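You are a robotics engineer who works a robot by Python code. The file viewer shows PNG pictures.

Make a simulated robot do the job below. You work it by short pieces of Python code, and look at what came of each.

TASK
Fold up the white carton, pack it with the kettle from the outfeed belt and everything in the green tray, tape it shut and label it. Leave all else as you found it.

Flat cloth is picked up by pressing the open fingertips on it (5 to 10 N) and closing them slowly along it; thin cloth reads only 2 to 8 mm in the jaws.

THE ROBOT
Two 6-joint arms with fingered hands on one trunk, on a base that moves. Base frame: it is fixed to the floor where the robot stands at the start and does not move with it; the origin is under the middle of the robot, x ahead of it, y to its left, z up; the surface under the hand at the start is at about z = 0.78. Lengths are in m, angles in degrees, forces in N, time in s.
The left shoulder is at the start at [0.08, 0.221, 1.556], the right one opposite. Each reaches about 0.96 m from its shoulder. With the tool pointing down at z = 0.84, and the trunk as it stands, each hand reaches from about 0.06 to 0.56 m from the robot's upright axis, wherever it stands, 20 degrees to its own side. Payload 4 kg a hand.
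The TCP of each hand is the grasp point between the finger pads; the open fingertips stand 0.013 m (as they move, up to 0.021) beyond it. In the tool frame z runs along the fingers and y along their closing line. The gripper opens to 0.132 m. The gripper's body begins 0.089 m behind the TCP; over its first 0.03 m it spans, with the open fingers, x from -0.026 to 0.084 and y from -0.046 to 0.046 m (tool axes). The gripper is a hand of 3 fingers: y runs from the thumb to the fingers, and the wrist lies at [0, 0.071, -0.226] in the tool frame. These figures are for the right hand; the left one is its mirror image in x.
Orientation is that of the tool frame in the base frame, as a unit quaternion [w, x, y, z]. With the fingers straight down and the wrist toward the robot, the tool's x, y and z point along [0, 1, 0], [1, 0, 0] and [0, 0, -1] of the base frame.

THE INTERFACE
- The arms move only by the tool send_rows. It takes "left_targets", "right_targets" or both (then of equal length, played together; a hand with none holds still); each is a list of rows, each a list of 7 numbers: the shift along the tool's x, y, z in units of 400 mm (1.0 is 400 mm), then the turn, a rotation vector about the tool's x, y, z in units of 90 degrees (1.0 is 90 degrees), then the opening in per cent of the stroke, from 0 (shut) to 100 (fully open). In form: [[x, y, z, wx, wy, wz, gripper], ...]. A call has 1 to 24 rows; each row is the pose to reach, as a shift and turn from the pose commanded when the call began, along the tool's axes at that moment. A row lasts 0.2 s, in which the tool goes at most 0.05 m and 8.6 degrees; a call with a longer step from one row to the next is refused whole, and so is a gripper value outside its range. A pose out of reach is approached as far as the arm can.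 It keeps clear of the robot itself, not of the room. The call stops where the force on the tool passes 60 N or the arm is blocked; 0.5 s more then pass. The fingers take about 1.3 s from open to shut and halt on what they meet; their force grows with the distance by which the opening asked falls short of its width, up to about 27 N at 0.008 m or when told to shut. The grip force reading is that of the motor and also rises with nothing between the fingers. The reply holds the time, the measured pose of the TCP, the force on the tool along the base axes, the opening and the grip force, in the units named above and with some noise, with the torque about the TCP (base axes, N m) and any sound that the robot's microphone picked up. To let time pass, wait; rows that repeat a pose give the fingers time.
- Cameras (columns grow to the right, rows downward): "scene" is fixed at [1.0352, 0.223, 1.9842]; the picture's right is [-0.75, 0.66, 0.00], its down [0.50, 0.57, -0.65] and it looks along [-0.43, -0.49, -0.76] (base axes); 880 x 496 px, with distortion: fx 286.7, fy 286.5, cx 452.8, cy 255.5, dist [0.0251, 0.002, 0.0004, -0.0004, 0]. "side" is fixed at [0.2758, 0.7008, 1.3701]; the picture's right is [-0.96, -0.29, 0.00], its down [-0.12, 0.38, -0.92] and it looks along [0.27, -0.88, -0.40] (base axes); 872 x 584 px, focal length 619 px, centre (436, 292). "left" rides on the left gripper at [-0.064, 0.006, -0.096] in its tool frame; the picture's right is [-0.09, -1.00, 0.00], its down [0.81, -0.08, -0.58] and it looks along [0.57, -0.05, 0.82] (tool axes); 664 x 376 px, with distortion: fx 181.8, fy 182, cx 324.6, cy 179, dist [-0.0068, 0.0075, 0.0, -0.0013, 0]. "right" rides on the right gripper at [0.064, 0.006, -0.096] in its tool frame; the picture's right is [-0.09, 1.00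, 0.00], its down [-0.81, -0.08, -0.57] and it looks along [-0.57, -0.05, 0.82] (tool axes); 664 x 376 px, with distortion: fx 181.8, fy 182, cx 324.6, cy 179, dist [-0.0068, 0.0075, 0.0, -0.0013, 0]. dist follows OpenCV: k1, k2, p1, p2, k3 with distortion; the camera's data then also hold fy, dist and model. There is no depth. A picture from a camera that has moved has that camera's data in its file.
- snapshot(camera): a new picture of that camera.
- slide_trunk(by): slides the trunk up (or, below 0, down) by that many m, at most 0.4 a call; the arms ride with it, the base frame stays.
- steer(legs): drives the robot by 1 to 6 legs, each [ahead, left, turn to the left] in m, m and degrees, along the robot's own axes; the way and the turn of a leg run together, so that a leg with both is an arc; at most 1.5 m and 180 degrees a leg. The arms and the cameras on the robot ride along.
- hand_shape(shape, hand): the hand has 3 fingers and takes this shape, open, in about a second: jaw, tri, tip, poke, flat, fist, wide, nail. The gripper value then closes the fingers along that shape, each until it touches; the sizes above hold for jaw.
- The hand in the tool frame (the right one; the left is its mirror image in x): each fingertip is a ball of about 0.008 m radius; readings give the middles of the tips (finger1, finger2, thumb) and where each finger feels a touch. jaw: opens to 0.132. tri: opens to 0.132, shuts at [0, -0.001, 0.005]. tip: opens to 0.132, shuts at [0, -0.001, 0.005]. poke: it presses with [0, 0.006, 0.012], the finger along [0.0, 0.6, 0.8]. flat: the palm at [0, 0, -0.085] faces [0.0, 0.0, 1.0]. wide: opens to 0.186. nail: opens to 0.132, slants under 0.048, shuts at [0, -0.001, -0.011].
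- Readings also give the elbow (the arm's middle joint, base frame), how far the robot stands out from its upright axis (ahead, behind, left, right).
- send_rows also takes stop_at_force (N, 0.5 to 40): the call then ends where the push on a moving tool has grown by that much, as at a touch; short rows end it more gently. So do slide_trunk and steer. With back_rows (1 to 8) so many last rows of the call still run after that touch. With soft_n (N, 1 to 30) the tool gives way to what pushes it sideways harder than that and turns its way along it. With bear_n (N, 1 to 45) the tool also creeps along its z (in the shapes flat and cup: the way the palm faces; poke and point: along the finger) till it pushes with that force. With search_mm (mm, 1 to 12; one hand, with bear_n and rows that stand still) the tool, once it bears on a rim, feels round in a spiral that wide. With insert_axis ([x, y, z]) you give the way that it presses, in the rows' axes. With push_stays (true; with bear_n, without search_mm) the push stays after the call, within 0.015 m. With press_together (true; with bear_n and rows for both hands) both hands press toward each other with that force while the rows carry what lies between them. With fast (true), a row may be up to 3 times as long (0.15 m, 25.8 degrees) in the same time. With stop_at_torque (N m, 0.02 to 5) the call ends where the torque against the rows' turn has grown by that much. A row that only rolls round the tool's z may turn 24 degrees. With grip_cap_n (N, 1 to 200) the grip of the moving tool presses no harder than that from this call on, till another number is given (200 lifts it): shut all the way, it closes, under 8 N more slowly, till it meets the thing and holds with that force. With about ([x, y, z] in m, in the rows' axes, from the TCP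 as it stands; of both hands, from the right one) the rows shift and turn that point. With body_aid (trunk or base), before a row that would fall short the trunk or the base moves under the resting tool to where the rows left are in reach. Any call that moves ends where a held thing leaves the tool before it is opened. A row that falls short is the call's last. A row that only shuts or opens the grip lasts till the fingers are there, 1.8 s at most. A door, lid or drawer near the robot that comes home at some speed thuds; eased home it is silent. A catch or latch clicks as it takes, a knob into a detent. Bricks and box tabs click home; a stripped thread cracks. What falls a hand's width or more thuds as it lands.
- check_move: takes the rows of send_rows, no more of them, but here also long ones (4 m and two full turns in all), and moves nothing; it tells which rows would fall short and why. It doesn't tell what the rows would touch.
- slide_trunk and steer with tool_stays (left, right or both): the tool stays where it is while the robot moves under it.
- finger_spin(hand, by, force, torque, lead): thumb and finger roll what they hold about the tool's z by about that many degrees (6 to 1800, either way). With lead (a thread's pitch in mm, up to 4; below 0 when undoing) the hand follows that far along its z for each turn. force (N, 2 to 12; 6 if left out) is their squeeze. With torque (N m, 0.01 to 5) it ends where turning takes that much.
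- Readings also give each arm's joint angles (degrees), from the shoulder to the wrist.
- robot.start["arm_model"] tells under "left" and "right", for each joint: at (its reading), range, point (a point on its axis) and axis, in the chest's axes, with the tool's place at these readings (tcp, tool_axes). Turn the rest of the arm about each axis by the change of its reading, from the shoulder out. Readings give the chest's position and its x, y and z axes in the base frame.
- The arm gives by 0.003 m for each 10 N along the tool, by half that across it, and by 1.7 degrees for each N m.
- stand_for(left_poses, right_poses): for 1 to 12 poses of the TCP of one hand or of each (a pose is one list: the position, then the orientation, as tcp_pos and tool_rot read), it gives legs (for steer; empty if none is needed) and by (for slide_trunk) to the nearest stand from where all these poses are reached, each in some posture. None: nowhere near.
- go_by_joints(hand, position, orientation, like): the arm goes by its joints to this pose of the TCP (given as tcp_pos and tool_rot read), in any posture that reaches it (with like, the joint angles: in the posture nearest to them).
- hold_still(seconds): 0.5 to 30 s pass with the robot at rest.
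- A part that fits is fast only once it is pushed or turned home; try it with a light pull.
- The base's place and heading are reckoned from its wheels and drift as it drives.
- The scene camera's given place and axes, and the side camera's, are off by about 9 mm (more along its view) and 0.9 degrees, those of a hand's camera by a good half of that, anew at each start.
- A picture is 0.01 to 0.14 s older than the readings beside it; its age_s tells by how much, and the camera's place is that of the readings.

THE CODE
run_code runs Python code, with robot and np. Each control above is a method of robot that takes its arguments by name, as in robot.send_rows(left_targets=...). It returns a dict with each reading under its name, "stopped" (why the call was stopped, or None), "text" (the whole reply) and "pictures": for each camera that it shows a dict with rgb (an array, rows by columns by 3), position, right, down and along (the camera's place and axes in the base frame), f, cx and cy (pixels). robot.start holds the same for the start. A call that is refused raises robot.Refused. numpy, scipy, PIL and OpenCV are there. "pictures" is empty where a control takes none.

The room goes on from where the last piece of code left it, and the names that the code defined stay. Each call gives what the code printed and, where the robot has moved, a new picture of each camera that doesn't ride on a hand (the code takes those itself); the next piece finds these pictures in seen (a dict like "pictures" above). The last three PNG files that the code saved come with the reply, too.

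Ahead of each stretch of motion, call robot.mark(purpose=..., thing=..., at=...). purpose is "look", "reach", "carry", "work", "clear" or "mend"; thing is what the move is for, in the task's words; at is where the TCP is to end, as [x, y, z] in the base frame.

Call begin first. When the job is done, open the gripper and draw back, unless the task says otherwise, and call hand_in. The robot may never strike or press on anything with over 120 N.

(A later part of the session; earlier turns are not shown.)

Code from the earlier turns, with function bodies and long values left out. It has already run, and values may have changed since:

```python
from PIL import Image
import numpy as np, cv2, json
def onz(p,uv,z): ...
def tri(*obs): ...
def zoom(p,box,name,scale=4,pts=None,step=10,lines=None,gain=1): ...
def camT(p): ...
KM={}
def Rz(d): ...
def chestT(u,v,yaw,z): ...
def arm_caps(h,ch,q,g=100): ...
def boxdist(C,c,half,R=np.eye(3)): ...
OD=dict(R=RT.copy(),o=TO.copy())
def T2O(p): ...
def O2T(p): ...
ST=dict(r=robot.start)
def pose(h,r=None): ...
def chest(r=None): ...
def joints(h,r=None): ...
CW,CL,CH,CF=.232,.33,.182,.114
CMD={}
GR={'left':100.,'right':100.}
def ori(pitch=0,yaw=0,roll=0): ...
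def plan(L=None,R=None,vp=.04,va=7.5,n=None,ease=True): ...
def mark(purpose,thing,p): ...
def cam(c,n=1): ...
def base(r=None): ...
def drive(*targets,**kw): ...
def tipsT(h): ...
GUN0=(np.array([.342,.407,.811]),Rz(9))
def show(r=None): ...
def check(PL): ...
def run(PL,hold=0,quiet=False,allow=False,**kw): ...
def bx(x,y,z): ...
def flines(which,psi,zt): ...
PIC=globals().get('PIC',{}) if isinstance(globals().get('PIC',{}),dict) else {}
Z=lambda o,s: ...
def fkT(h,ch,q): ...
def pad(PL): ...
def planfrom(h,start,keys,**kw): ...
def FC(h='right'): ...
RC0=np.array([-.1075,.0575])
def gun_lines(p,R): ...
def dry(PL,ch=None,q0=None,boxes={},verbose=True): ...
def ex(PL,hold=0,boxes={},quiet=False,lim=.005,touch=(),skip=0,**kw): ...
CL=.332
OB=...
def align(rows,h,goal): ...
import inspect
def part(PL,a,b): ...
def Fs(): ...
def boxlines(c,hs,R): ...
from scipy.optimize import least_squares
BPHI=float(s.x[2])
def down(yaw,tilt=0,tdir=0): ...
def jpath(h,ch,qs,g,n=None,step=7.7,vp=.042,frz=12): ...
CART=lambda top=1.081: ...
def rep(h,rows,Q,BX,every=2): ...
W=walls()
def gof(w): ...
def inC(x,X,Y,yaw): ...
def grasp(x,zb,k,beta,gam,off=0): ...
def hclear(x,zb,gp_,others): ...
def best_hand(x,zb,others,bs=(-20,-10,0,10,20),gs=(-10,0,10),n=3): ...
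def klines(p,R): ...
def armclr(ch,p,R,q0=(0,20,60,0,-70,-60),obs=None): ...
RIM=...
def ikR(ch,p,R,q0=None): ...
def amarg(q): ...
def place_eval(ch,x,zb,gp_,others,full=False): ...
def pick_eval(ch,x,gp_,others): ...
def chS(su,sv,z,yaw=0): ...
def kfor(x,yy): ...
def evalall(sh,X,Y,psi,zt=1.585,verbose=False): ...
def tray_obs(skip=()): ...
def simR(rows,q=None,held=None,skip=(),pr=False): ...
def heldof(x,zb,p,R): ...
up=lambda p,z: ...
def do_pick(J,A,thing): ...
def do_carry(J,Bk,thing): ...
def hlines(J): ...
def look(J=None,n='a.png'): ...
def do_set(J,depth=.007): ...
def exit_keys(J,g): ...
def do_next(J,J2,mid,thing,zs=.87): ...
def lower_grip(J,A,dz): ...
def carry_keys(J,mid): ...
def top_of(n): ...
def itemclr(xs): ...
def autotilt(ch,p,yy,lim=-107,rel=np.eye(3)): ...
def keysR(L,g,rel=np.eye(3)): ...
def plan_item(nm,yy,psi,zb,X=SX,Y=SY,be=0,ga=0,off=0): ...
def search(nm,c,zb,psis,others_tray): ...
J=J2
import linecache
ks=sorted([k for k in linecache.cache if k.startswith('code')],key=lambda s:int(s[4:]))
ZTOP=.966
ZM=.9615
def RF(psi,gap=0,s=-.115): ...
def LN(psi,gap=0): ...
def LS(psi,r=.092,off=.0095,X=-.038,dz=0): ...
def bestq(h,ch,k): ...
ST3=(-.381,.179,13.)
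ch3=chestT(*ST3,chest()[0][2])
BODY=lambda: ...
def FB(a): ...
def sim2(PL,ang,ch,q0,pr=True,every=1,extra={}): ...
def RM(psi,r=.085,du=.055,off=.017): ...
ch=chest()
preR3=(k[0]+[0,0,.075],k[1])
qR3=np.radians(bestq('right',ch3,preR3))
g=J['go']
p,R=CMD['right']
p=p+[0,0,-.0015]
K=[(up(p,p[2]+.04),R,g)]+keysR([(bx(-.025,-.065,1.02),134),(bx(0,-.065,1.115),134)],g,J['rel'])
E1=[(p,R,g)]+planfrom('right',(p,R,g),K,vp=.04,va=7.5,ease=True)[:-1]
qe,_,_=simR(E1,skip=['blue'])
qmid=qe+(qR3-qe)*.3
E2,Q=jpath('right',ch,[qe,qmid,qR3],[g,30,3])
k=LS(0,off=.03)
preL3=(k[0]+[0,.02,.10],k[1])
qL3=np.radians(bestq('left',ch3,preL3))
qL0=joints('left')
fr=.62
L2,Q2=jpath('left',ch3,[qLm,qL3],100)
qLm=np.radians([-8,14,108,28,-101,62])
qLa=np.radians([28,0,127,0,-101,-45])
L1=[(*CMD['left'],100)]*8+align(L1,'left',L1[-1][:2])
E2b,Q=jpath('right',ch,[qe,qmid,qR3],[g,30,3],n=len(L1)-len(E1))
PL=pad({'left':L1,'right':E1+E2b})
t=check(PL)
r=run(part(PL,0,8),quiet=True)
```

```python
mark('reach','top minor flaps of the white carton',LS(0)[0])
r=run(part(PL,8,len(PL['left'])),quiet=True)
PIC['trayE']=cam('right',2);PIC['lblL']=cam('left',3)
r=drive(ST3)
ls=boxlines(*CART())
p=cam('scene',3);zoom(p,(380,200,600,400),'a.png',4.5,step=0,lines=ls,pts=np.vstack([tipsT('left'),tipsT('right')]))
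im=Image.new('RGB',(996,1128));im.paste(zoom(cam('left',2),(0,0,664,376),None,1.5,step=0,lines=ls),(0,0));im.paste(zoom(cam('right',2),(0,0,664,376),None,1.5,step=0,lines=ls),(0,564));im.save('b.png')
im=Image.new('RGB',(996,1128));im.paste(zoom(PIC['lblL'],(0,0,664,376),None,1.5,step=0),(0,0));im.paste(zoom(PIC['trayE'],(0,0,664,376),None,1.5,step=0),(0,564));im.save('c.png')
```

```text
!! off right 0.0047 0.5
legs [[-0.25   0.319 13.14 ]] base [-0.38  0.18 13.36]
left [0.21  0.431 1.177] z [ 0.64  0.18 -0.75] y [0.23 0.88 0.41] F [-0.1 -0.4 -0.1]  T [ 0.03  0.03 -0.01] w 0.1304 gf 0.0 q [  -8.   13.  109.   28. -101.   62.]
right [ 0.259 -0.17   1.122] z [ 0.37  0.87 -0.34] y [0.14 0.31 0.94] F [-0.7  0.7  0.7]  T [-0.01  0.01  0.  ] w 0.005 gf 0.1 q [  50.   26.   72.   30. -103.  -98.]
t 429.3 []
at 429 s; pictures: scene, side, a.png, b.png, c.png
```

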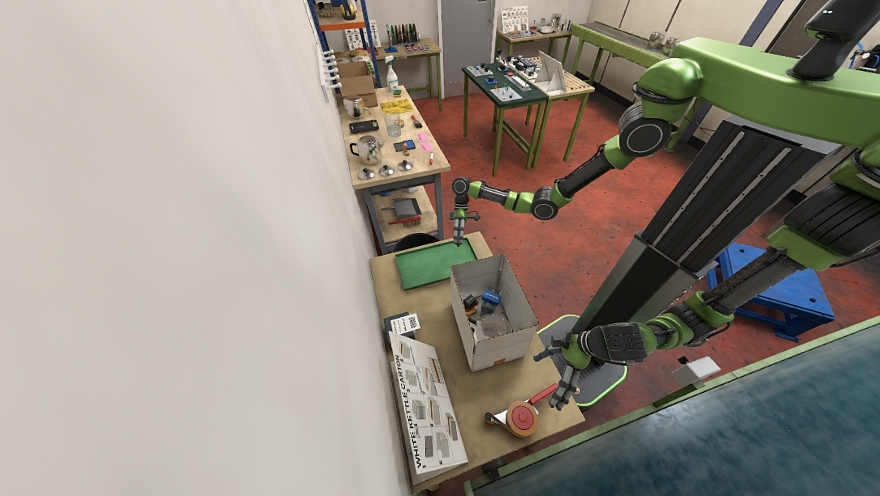

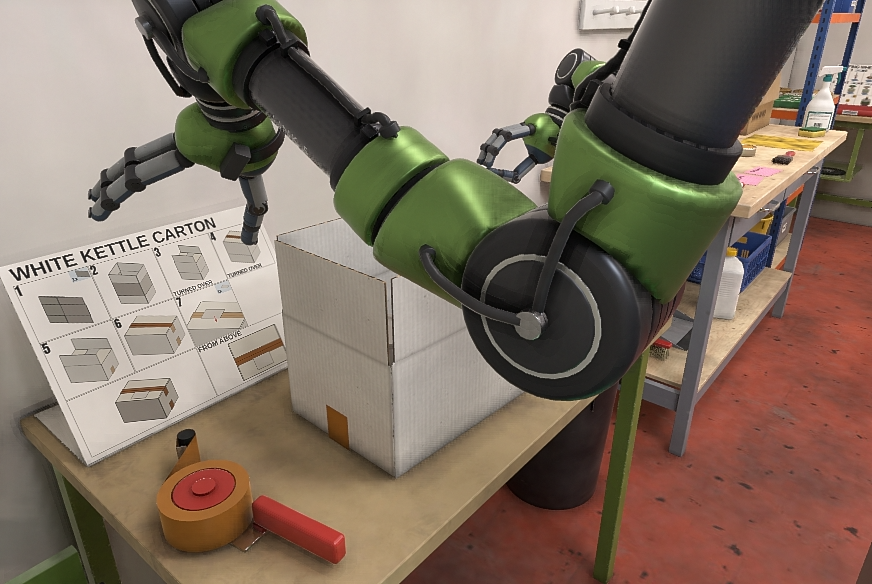

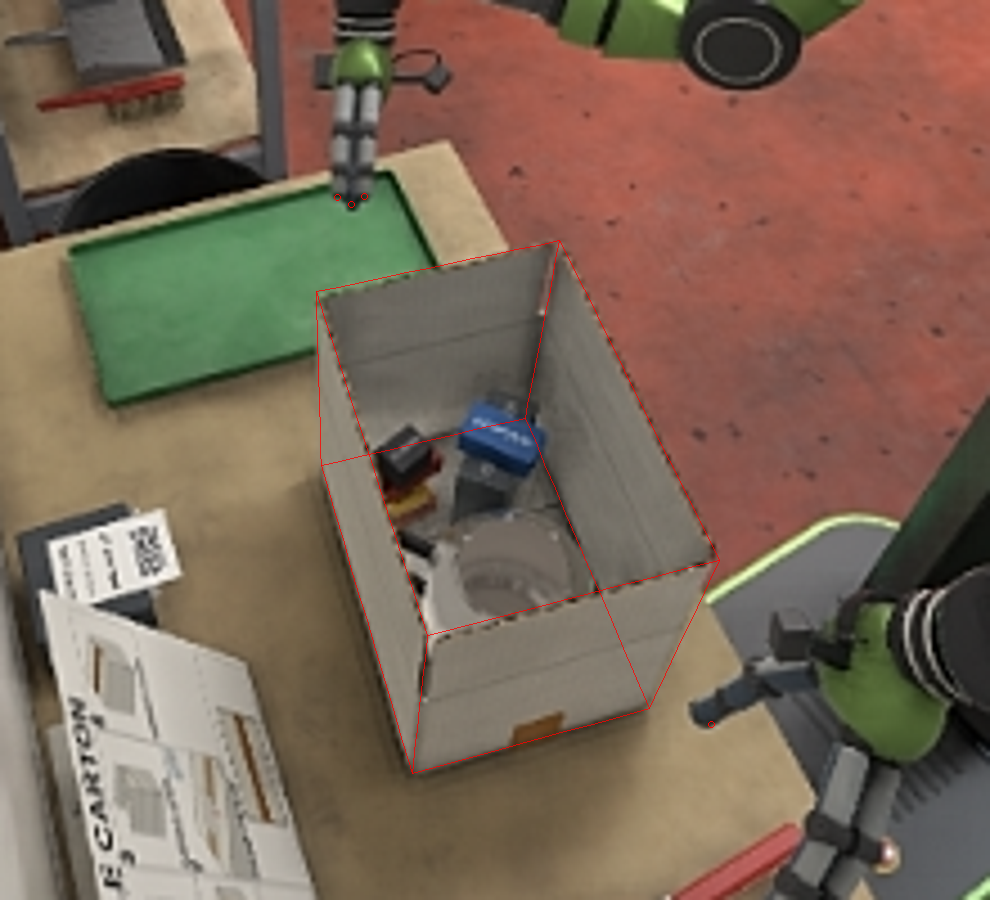

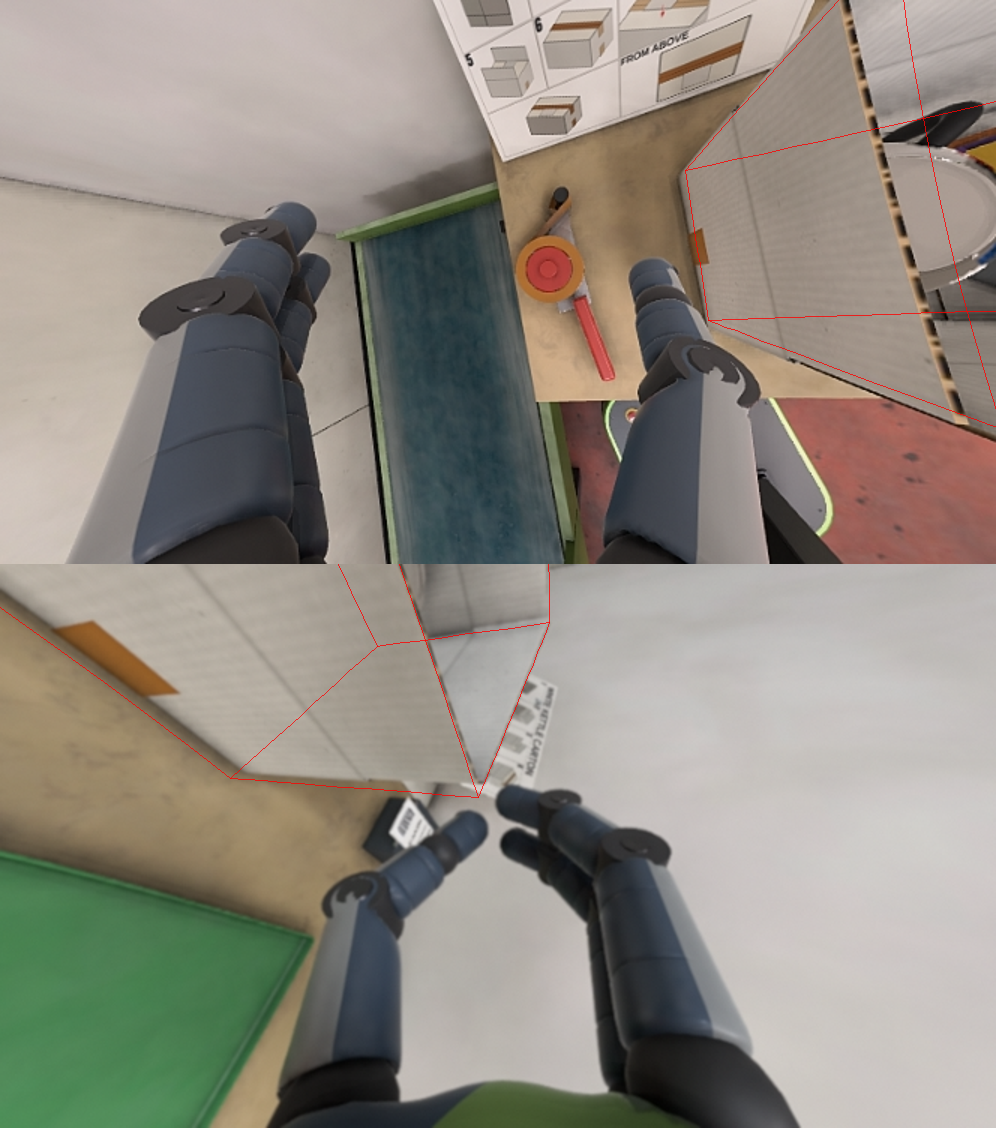

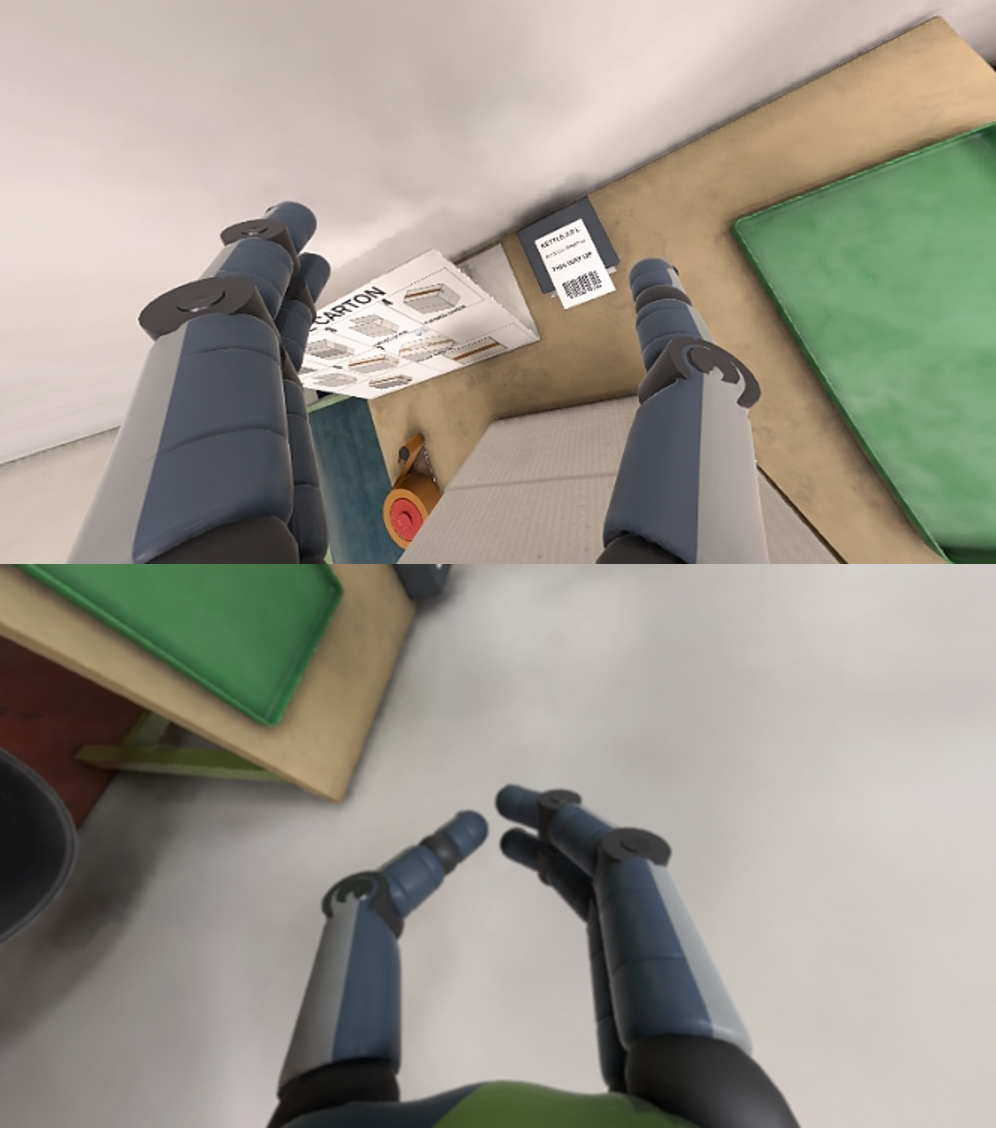

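```python
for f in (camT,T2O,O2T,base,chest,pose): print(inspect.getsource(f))
pl=cam('left',4);pr=cam('right',4);PIC['dl']=pl;PIC['dr']=pr
zoom(pl,(310,0,664,310),'a.png',3,step=20,lines=ls+gun_lines(*GUN0),gain=1.1)
zoom(pr,(0,0,400,280),'b.png',2.6,step=20,lines=ls+sum([boxlines(*b) for b in RIM],[]),gain=1.1)
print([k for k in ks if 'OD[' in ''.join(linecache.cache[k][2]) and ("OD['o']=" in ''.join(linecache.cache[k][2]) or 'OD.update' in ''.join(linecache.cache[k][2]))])
```

```text
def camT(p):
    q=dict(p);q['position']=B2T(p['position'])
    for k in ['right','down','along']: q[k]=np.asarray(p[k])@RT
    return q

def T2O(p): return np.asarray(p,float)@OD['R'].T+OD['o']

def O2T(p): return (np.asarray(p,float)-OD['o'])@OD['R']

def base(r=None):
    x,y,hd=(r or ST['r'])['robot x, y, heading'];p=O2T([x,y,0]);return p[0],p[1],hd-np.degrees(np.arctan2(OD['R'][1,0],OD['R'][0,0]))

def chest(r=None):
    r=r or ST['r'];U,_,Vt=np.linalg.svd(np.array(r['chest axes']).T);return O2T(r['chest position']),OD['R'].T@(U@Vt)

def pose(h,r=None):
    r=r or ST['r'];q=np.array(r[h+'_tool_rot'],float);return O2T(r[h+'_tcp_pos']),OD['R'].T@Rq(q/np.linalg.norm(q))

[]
at 429 s; pictures: a.png, b.png
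```

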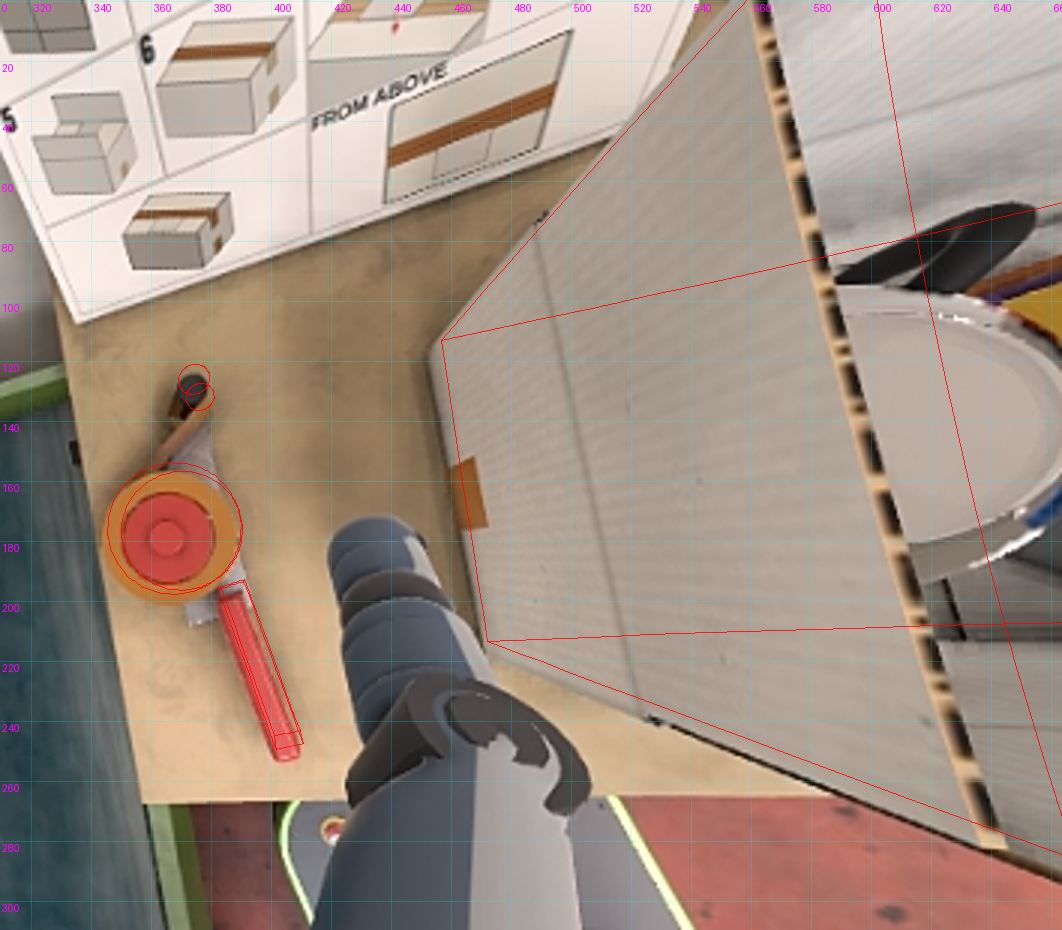

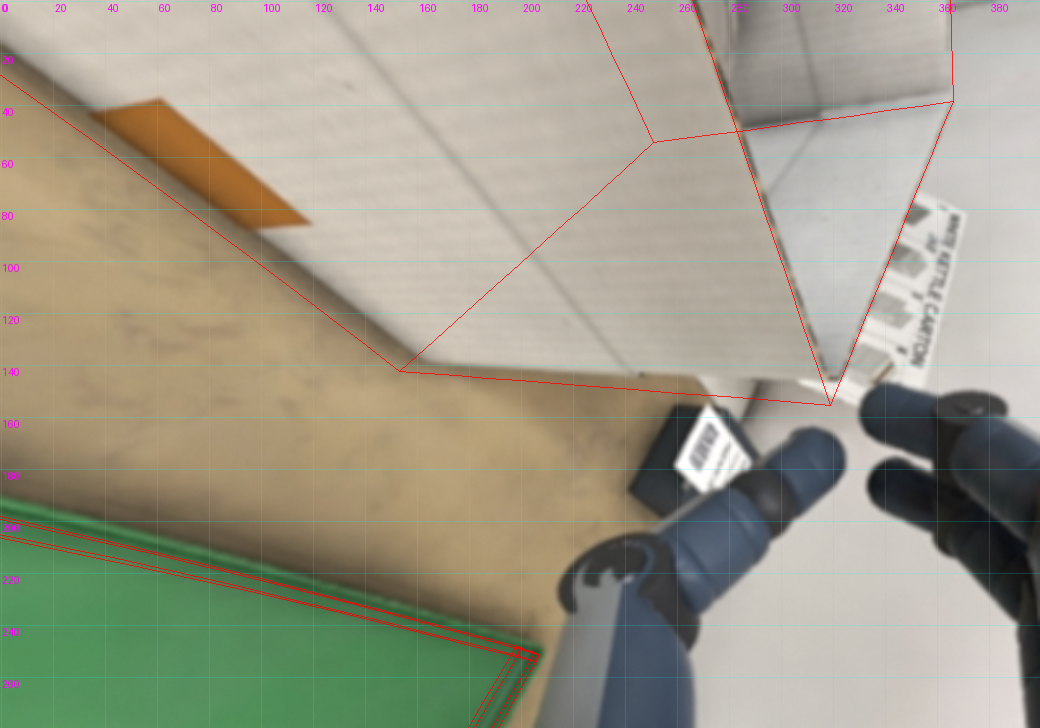

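```python
Zl=Z((310,0),3);Zr=Z((0,0),2.6)
F=[(pl,Zl(434,356),.783,bx(CW/2,CL/2,0),'FL bottom'),(pl,Zl(536,225),.962,bx(CW/2,CL/2,0),'FL hinge'),(pl,Zl(637,705),.962,bx(-CW/2,CL/2,0),'NL hinge'),(pl,Zl(982,848),1.076,bx(-CW/2+.005,CL/2,0),'NL top'),(pl,Zl(455,497),.783,bx(0,CL/2,0),'tail L'),(pl,Zl(142,802),.78,np.array([0,.52,0]),'table'),(pl,Zl(166,538),.842,GUN0[0]+GUN0[1]@[*RC0,0],'roll'),
(pr,Zr(425,360),.783,bx(CW/2,-CL/2,0),'FR bottom'),(pr,Zr(636,374),.962,bx(CW/2,-CL/2,0),'FR hinge'),(pr,Zr(828,380),1.076,bx(CW/2-.005,-CL/2,0),'FR top'),(pr,Zr(170,172),.783,bx(0,-CL/2,0),'tail R'),(pr,Zr(542,645),.80,np.array([.516,-.239,0]),'tray')]
for p,uv,z,M,n in F:
    P=onz(p,uv,z);print(n,P[:2].round(4),(P-M)[:2].round(4))
print('tri FL top',tri((pr,Zr(950,91)),(cam('scene'),Z((380,200),4.5)(428,634))))
```

```text
FL bottom [0.324 0.234] [-0.012  0.008]
FL hinge [0.327 0.24 ] [-0.009  0.014]
NL hinge [0.105 0.247] [0.001 0.007]
NL top [0.103 0.248] [-0.006  0.008]
tail L [0.214 0.241] [-0.006  0.008]
table [-0.009  0.524] [-0.009  0.004]
roll [0.22  0.452] [-0.007  0.005]
FR bottom [ 0.319 -0.091] [0.004 0.015]
FR hinge [ 0.319 -0.091] [0.004 0.014]
FR top [ 0.314 -0.092] [0.004 0.013]
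tail R [ 0.202 -0.09 ] [0.003 0.008]
tray [ 0.514 -0.231] [-0.002  0.008]
tri FL top (array([0.331, 0.226, 1.078]), [0.0035, 0.0035])
at 429 s; pictures: none, as the robot has not moved
```

```python
def fix_od(Pm,Pt):
    "Pm: points as measured in the present frame, Pt: their true places"
    Pm=np.array(Pm)[:,:2];Pt=np.array(Pt)[:,:2];c=Pt.mean(0)
    f=lambda x:np.r_[((Pt-c)@Rz(x[2])[:2,:2].T+c+x[:2]-Pm).ravel(),x[2]*.002]
    s=least_squares(f,[0,0,0.]);print('drift',s.x.round(4),'rms',np.sqrt((s.fun**2).mean()).round(4))
    Rd=Rz(s.x[2]);td=np.r_[c+s.x[:2],0]-Rd@np.r_[c,0]
    OD['o']=OD['R']@td+OD['o'];OD['R']=OD['R']@Rd
    for h in KM: CMD[h]=(Rd.T@(CMD[h][0]-td),Rd.T@CMD[h][1])
fix_od([onz(p,uv,z) for p,uv,z,M,n in F],[M for p,uv,z,M,n in F]);print(np.round(base(),3),CMD['left'][0],pose('left')[0])
ch=chest()
psL=[0,0,0,3,9,17,26,36,46,56,66,75,83,89,92];psR=[0,0,4,12,22,33,45,57,68,78,86,92,95,95,95]
M1={'left':[LS(p,off=o) for p,o in zip(psL,[.026,.018,.012]+[.0095]*12)],'right':[RM(p,off=o) for p,o in zip(psR,[.033,.022]+[.017]*13)]}
k=LS(0,off=.03)
PL=plan([((.205,.30,1.17),down(BPHI+86,16,5),100),(k[0]+[0,.012,.075],k[1],100),k],[RM(0,off=.04)])
dry(PL,boxes=FB(dict(left=0,right=0,near=0,far=0)))
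mark('reach','top minor flaps of the white carton',k[0])
r=ex(PL,boxes=FB(dict(left=0,right=0,near=0,far=0)),quiet=True);show(r)
def both(n='b.png',lines=None,sc=1.5):
    im=Image.new('RGB',(int(664*sc),int(376*sc)*2))
    for i,c in enumerate(('left','right')): im.paste(zoom(cam(c,2),(0,0,664,376),None,sc,step=0,lines=lines),(0,int(376*sc)*i))
    im.save(n)
both('b.png',ls)
p=cam('scene',3);zoom(p,(420,200,600,400),'a.png',4.5,step=0,lines=ls,pts=np.vstack([tipsT('left'),tipsT('right')]))
```

```text
drift [-0.003  0.009  0.985] rms 0.0033
[-0.377  0.181 12.375] [0.218 0.423 1.177] [0.218 0.423 1.177]
left n 11 err 0.0000 margin [ 79.  81.  39. 124.  11.  61.] min|j6| 89 step 8 end [-28.  27.  72.  39. -89. 105.]
right n 11 err 0.0001 margin [ 57.  89.  62. 134.  12.  70.] min|j6| 93 step 1 end [  47.   23.   64.   29.  -93. -102.]
  arms 0.240@10 {'table_l': (0.266, 10), 'table_r': (0.229, 10), 'left_l': (0.016, 10), 'left_r': (0.352, 10), 'right_l': (0.203, 10), 'right_r': (0.02, 10), 'near_l': (0.062, 10), 'near_r': (0.116, 10), 'far_l': (0.1, 10), 'far_r': (0.053, 10)}
left [0.179 0.192 1.057] z [-0.  0. -1.] y [0.06 1.   0.  ] F [ 0.1 -0.4  0. ]  T [0.   0.   0.03] w 0.1304 gf 0.0 q [-28.  27.  73.  39. -90. 106.]
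right [ 0.249 -0.143  1.048] z [ 0.38  0.86 -0.34] y [0.13 0.32 0.94] F [0.1 0.7 0.5]  T [0.03 0.01 0.03] w 0.005 gf 0.1 q [  48.   22.   65.   29.  -93. -102.]
t 432.1 []
at 432 s; pictures: scene, side, b.png, a.png
```

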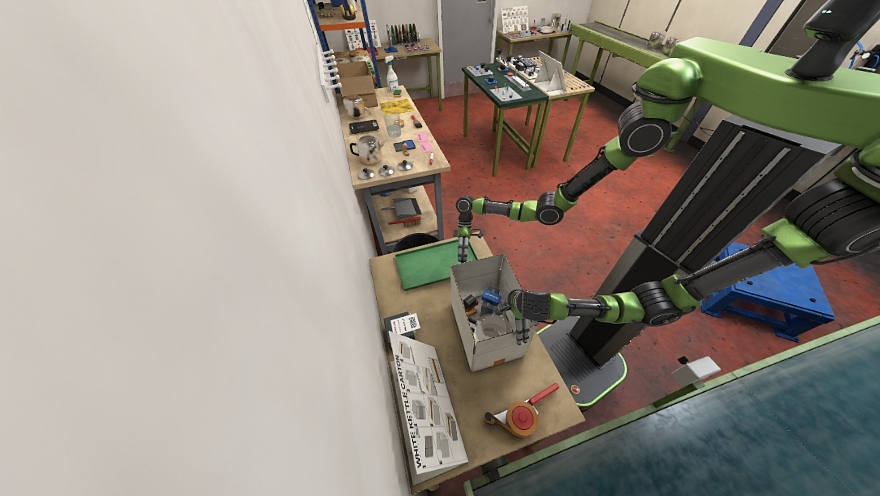

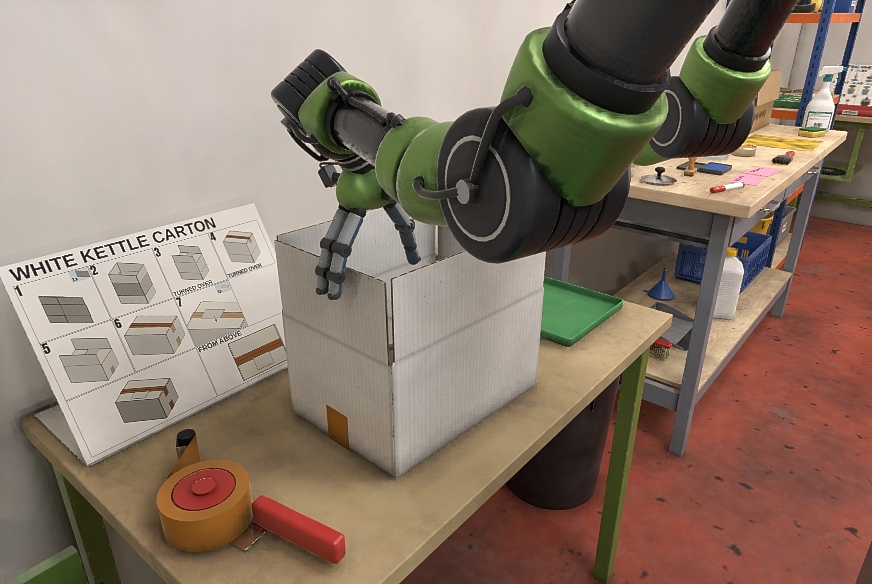

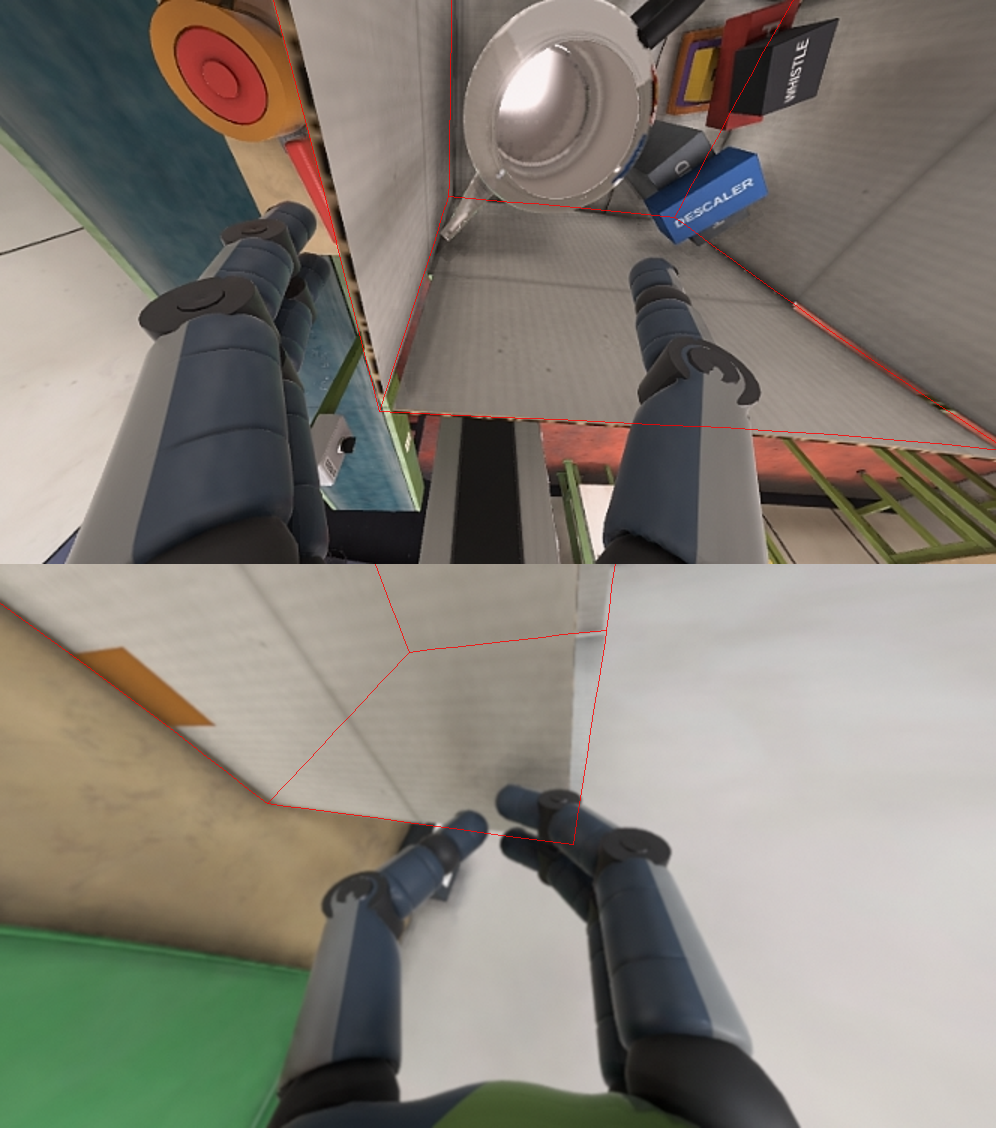

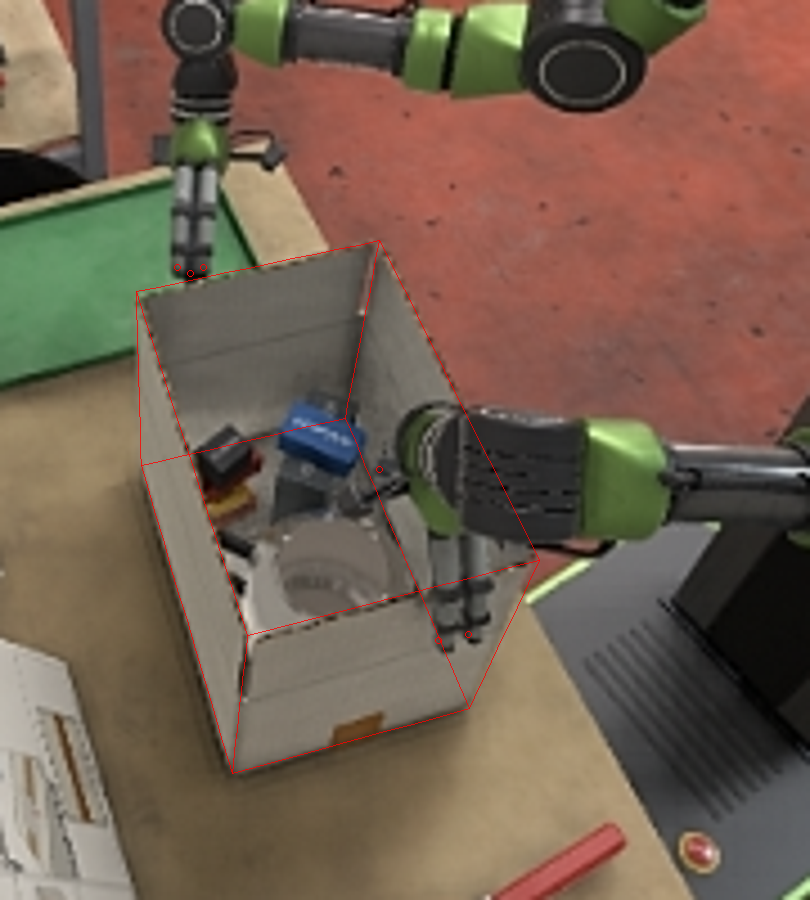

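```python
mark('work','top minor flaps of the white carton',M1['left'][-1][0])
t=check(M1);assert t.startswith('every row'),t
r=run(part(M1,0,8),quiet=True);print(FC('left'),FC('right'),r.get('left_touch'),r.get('right_touch'));assert max(np.linalg.norm(FC(h)) for h in KM)<9
r=run(part(M1,8,15));print(FC('left'),FC('right'))
LF=lambda a:sum([flines(k,v,ZM if k in('left','right') else ZTOP) for k,v in a.items()],[])+boxlines(*BODY())
both('b.png',LF(dict(left=92,right=95,near=0,far=0)))
p=cam('scene',3);zoom(p,(420,200,600,400),'a.png',4.5,step=0,lines=LF(dict(near=0,far=0)))
```

```text
[-0.53  5.6  -0.1 ] [-0.64 -4.06  2.3 ] [[-0.0117, 0.0708, 0.0081], [0.011, 0.0706, 0.0079], None] [None, None, [0.0054, -0.011, 0.0146]]
left [0.172 0.069 0.973] z [ 0.    0.01 -1.  ] y [0.06 1.   0.01] F [0.2 0.3 3.8]  T [ 0.26 -0.01 -0.01] w 0.1306 gf 0.1 q [-40.  38.  41.  40. -65. 102.]
right [ 0.257 -0.016  0.975] z [ 0.28  0.62 -0.73] y [0.29 0.67 0.68] F [1.3 0.3 3.4]  T [-0.01 -0.   -0.01] w 0.0037 gf 0.0 q [ 24.  14.  76.   3. -89. -78.]
t 436.3 ['left_touch: [[-0.0122, 0.0725, 0.0128], [0.0125, 0.0734, 0.0124], -]', 'right_touch: [-, -, [0.0001, -0.0194, 0.0118]]']
[0.19 0.31 3.8 ] [1.26 0.37 3.4 ]
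at 436 s; pictures: scene, side, b.png, a.png
```

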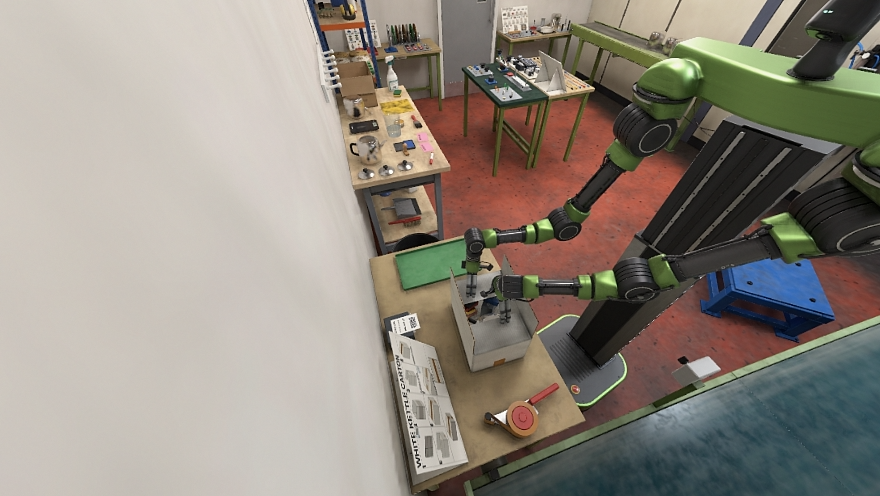

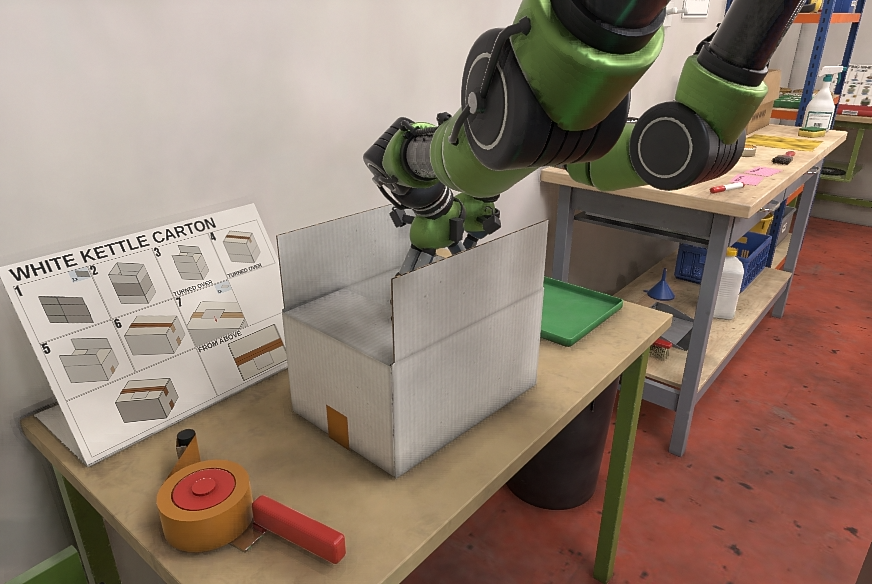

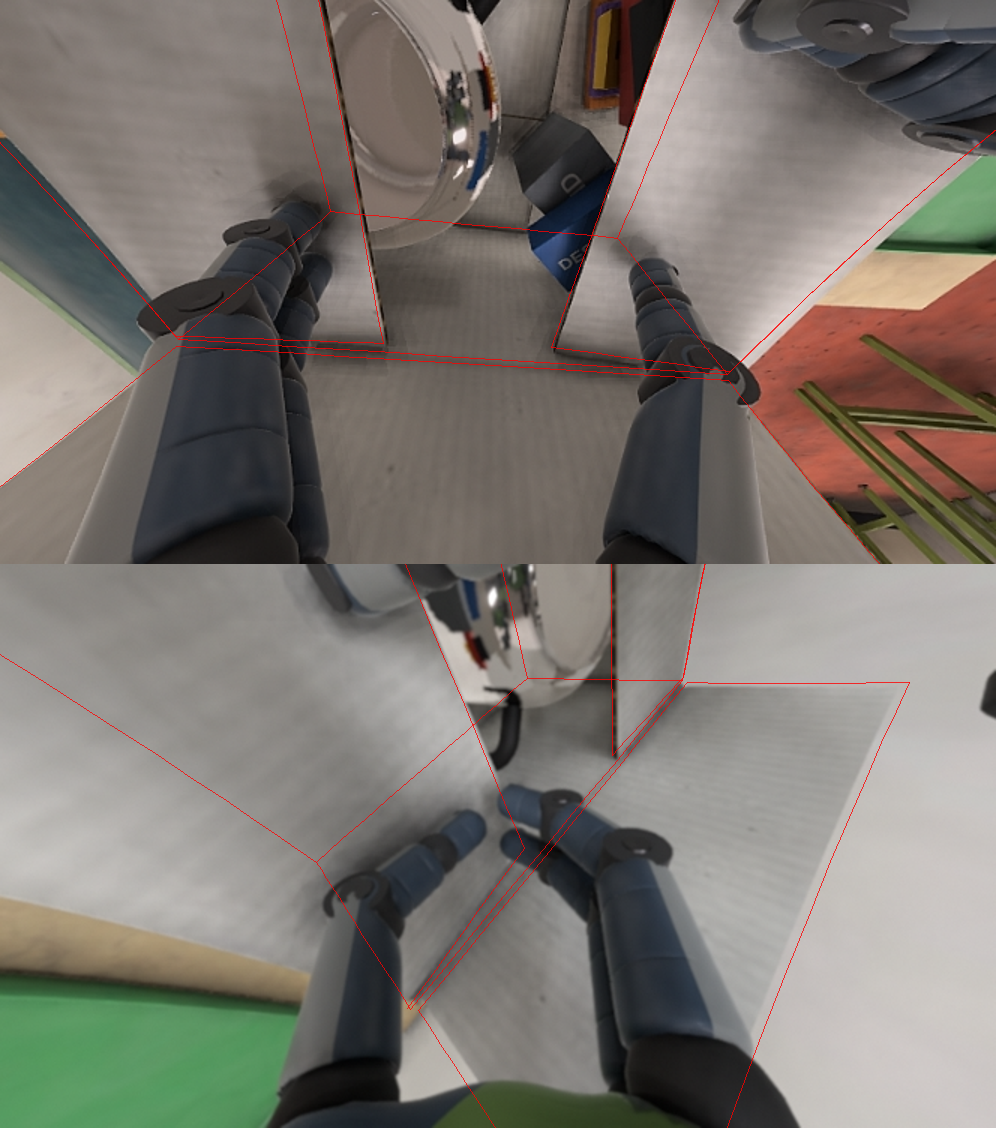

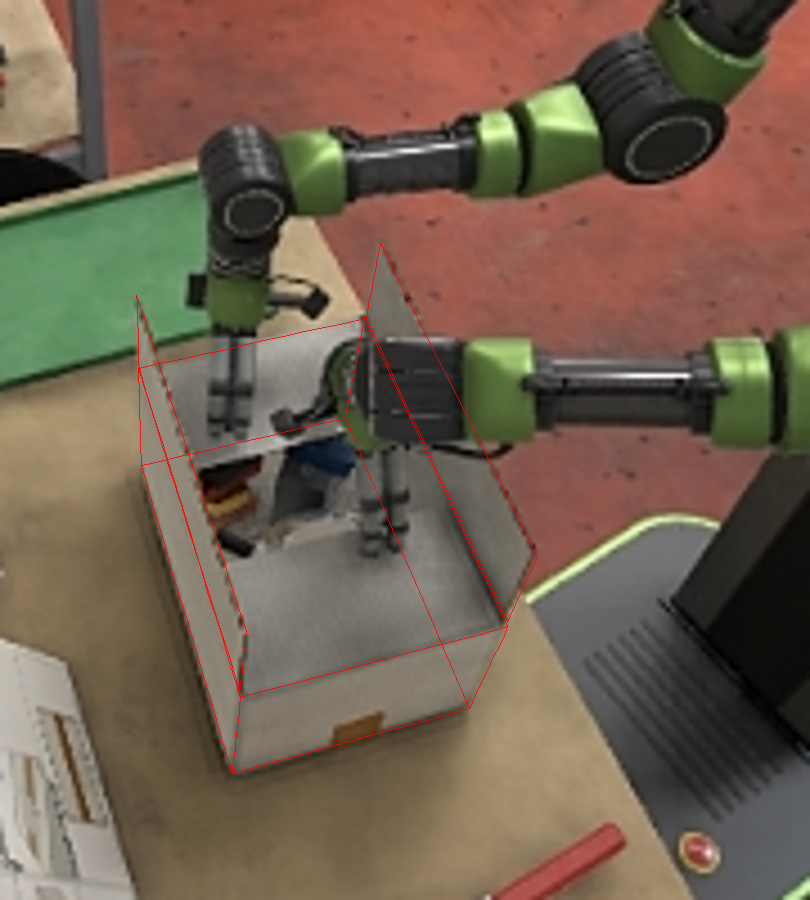

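```python
kR=[(CMD['right'][0]+Rz(BPHI)@np.array([0,-.045,.035]),ori(46,BPHI+72),3),(bx(.08,-.21,1.05),ori(45,BPHI+75),3),(bx(.15,-.195,1.06),ori(45,BPHI+75),3),RF(0,.014)]
R2=planfrom('right',(*CMD['right'],3),kR,vp=.035,va=7,ease=True);psF=[0,4,12,22,33,44,55,65,75,83,88,91]
M2={'right':R2+[RF(p,s=np.interp(p,[0,90],[-.115,-.10])) for p in psF]};M2['left']=[(*CMD['left'],100)]*len(M2['right'])
q2=sim2(M2,lambda i:dict(left=92,right=92,near=0,far=psF[i-len(R2)] if i>=len(R2) else 0),chest(),{h:joints(h) for h in KM},pr=False)
n=len(R2);t=check({'right':M2['right']});assert t.startswith('every row'),t
mark('work','top major flaps of the white carton',M2['right'][-1][0])
r=run({'right':M2['right'][:n+4]},quiet=True);print(FC('left'),FC('right'),r.get('left_touch'),r.get('right_touch'));assert np.linalg.norm(FC('right'))<11
r=run({'right':M2['right'][n+4:]});print(FC('left'),FC('right'))
both('b.png',LF(dict(left=92,right=92,near=0,far=90)))
p=cam('scene',3);zoom(p,(420,200,600,400),'a.png',4.5,step=0,lines=LF(dict(near=0,far=90)))
```

```text
margin {'left': 28, 'right': 16} {'l_left': -0.0, 'l_right': -0.0, 'l_near': 0.019, 'l_far': 0.01, 'l_body': -0.002, 'r_right': -0.0, 'r_near': 0.034, 'r_far': 0.0, 'r_body': -0.001} {'left': [-40.0, 39.0, 38.0, 41.0, -65.0, 100.0], 'right': [27.0, 13.0, 79.0, 5.0, -92.0, -86.0]}
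[-3.  -0.2  4.9] [ 3.56 -2.64  0.4 ] [[-0.0127, 0.0752, 0.0119], [0.0109, 0.0749, 0.0121], [0.0003, -0.0753, 0.0109]] [None, None, [0.0083, -0.0412, -0.0361]]
left [0.172 0.068 0.972] z [ 0.  0. -1.] y [0.06 1.   0.  ] F [-1.  -0.3  3.7]  T [-0.08  0.   -0.05] w 0.1318 gf 0.1 q [-40.  38.  41.  40. -65. 101.]
right [ 0.232 -0.034  0.989] z [ 0.23  0.67 -0.71] y [0.22 0.67 0.71] F [2.4 2.8 5.4]  T [-0.03 -0.03  0.03] w 0.0037 gf 0.0 q [ 27.  12.  81.   5. -92. -86.]
t 442.1 ['left_touch: [[-0.0119, 0.0739, 0.0129], [0.0128, 0.0739, 0.0134], [-0.0001, -0.0755, 0.0126]]', 'right_touch: [-, -, [0.0031, -0.0167, 0.0099]]']
[-0.95 -0.33  3.7 ] [2.17 2.9  5.4 ]
at 442 s; pictures: scene, side, b.png, a.png
```

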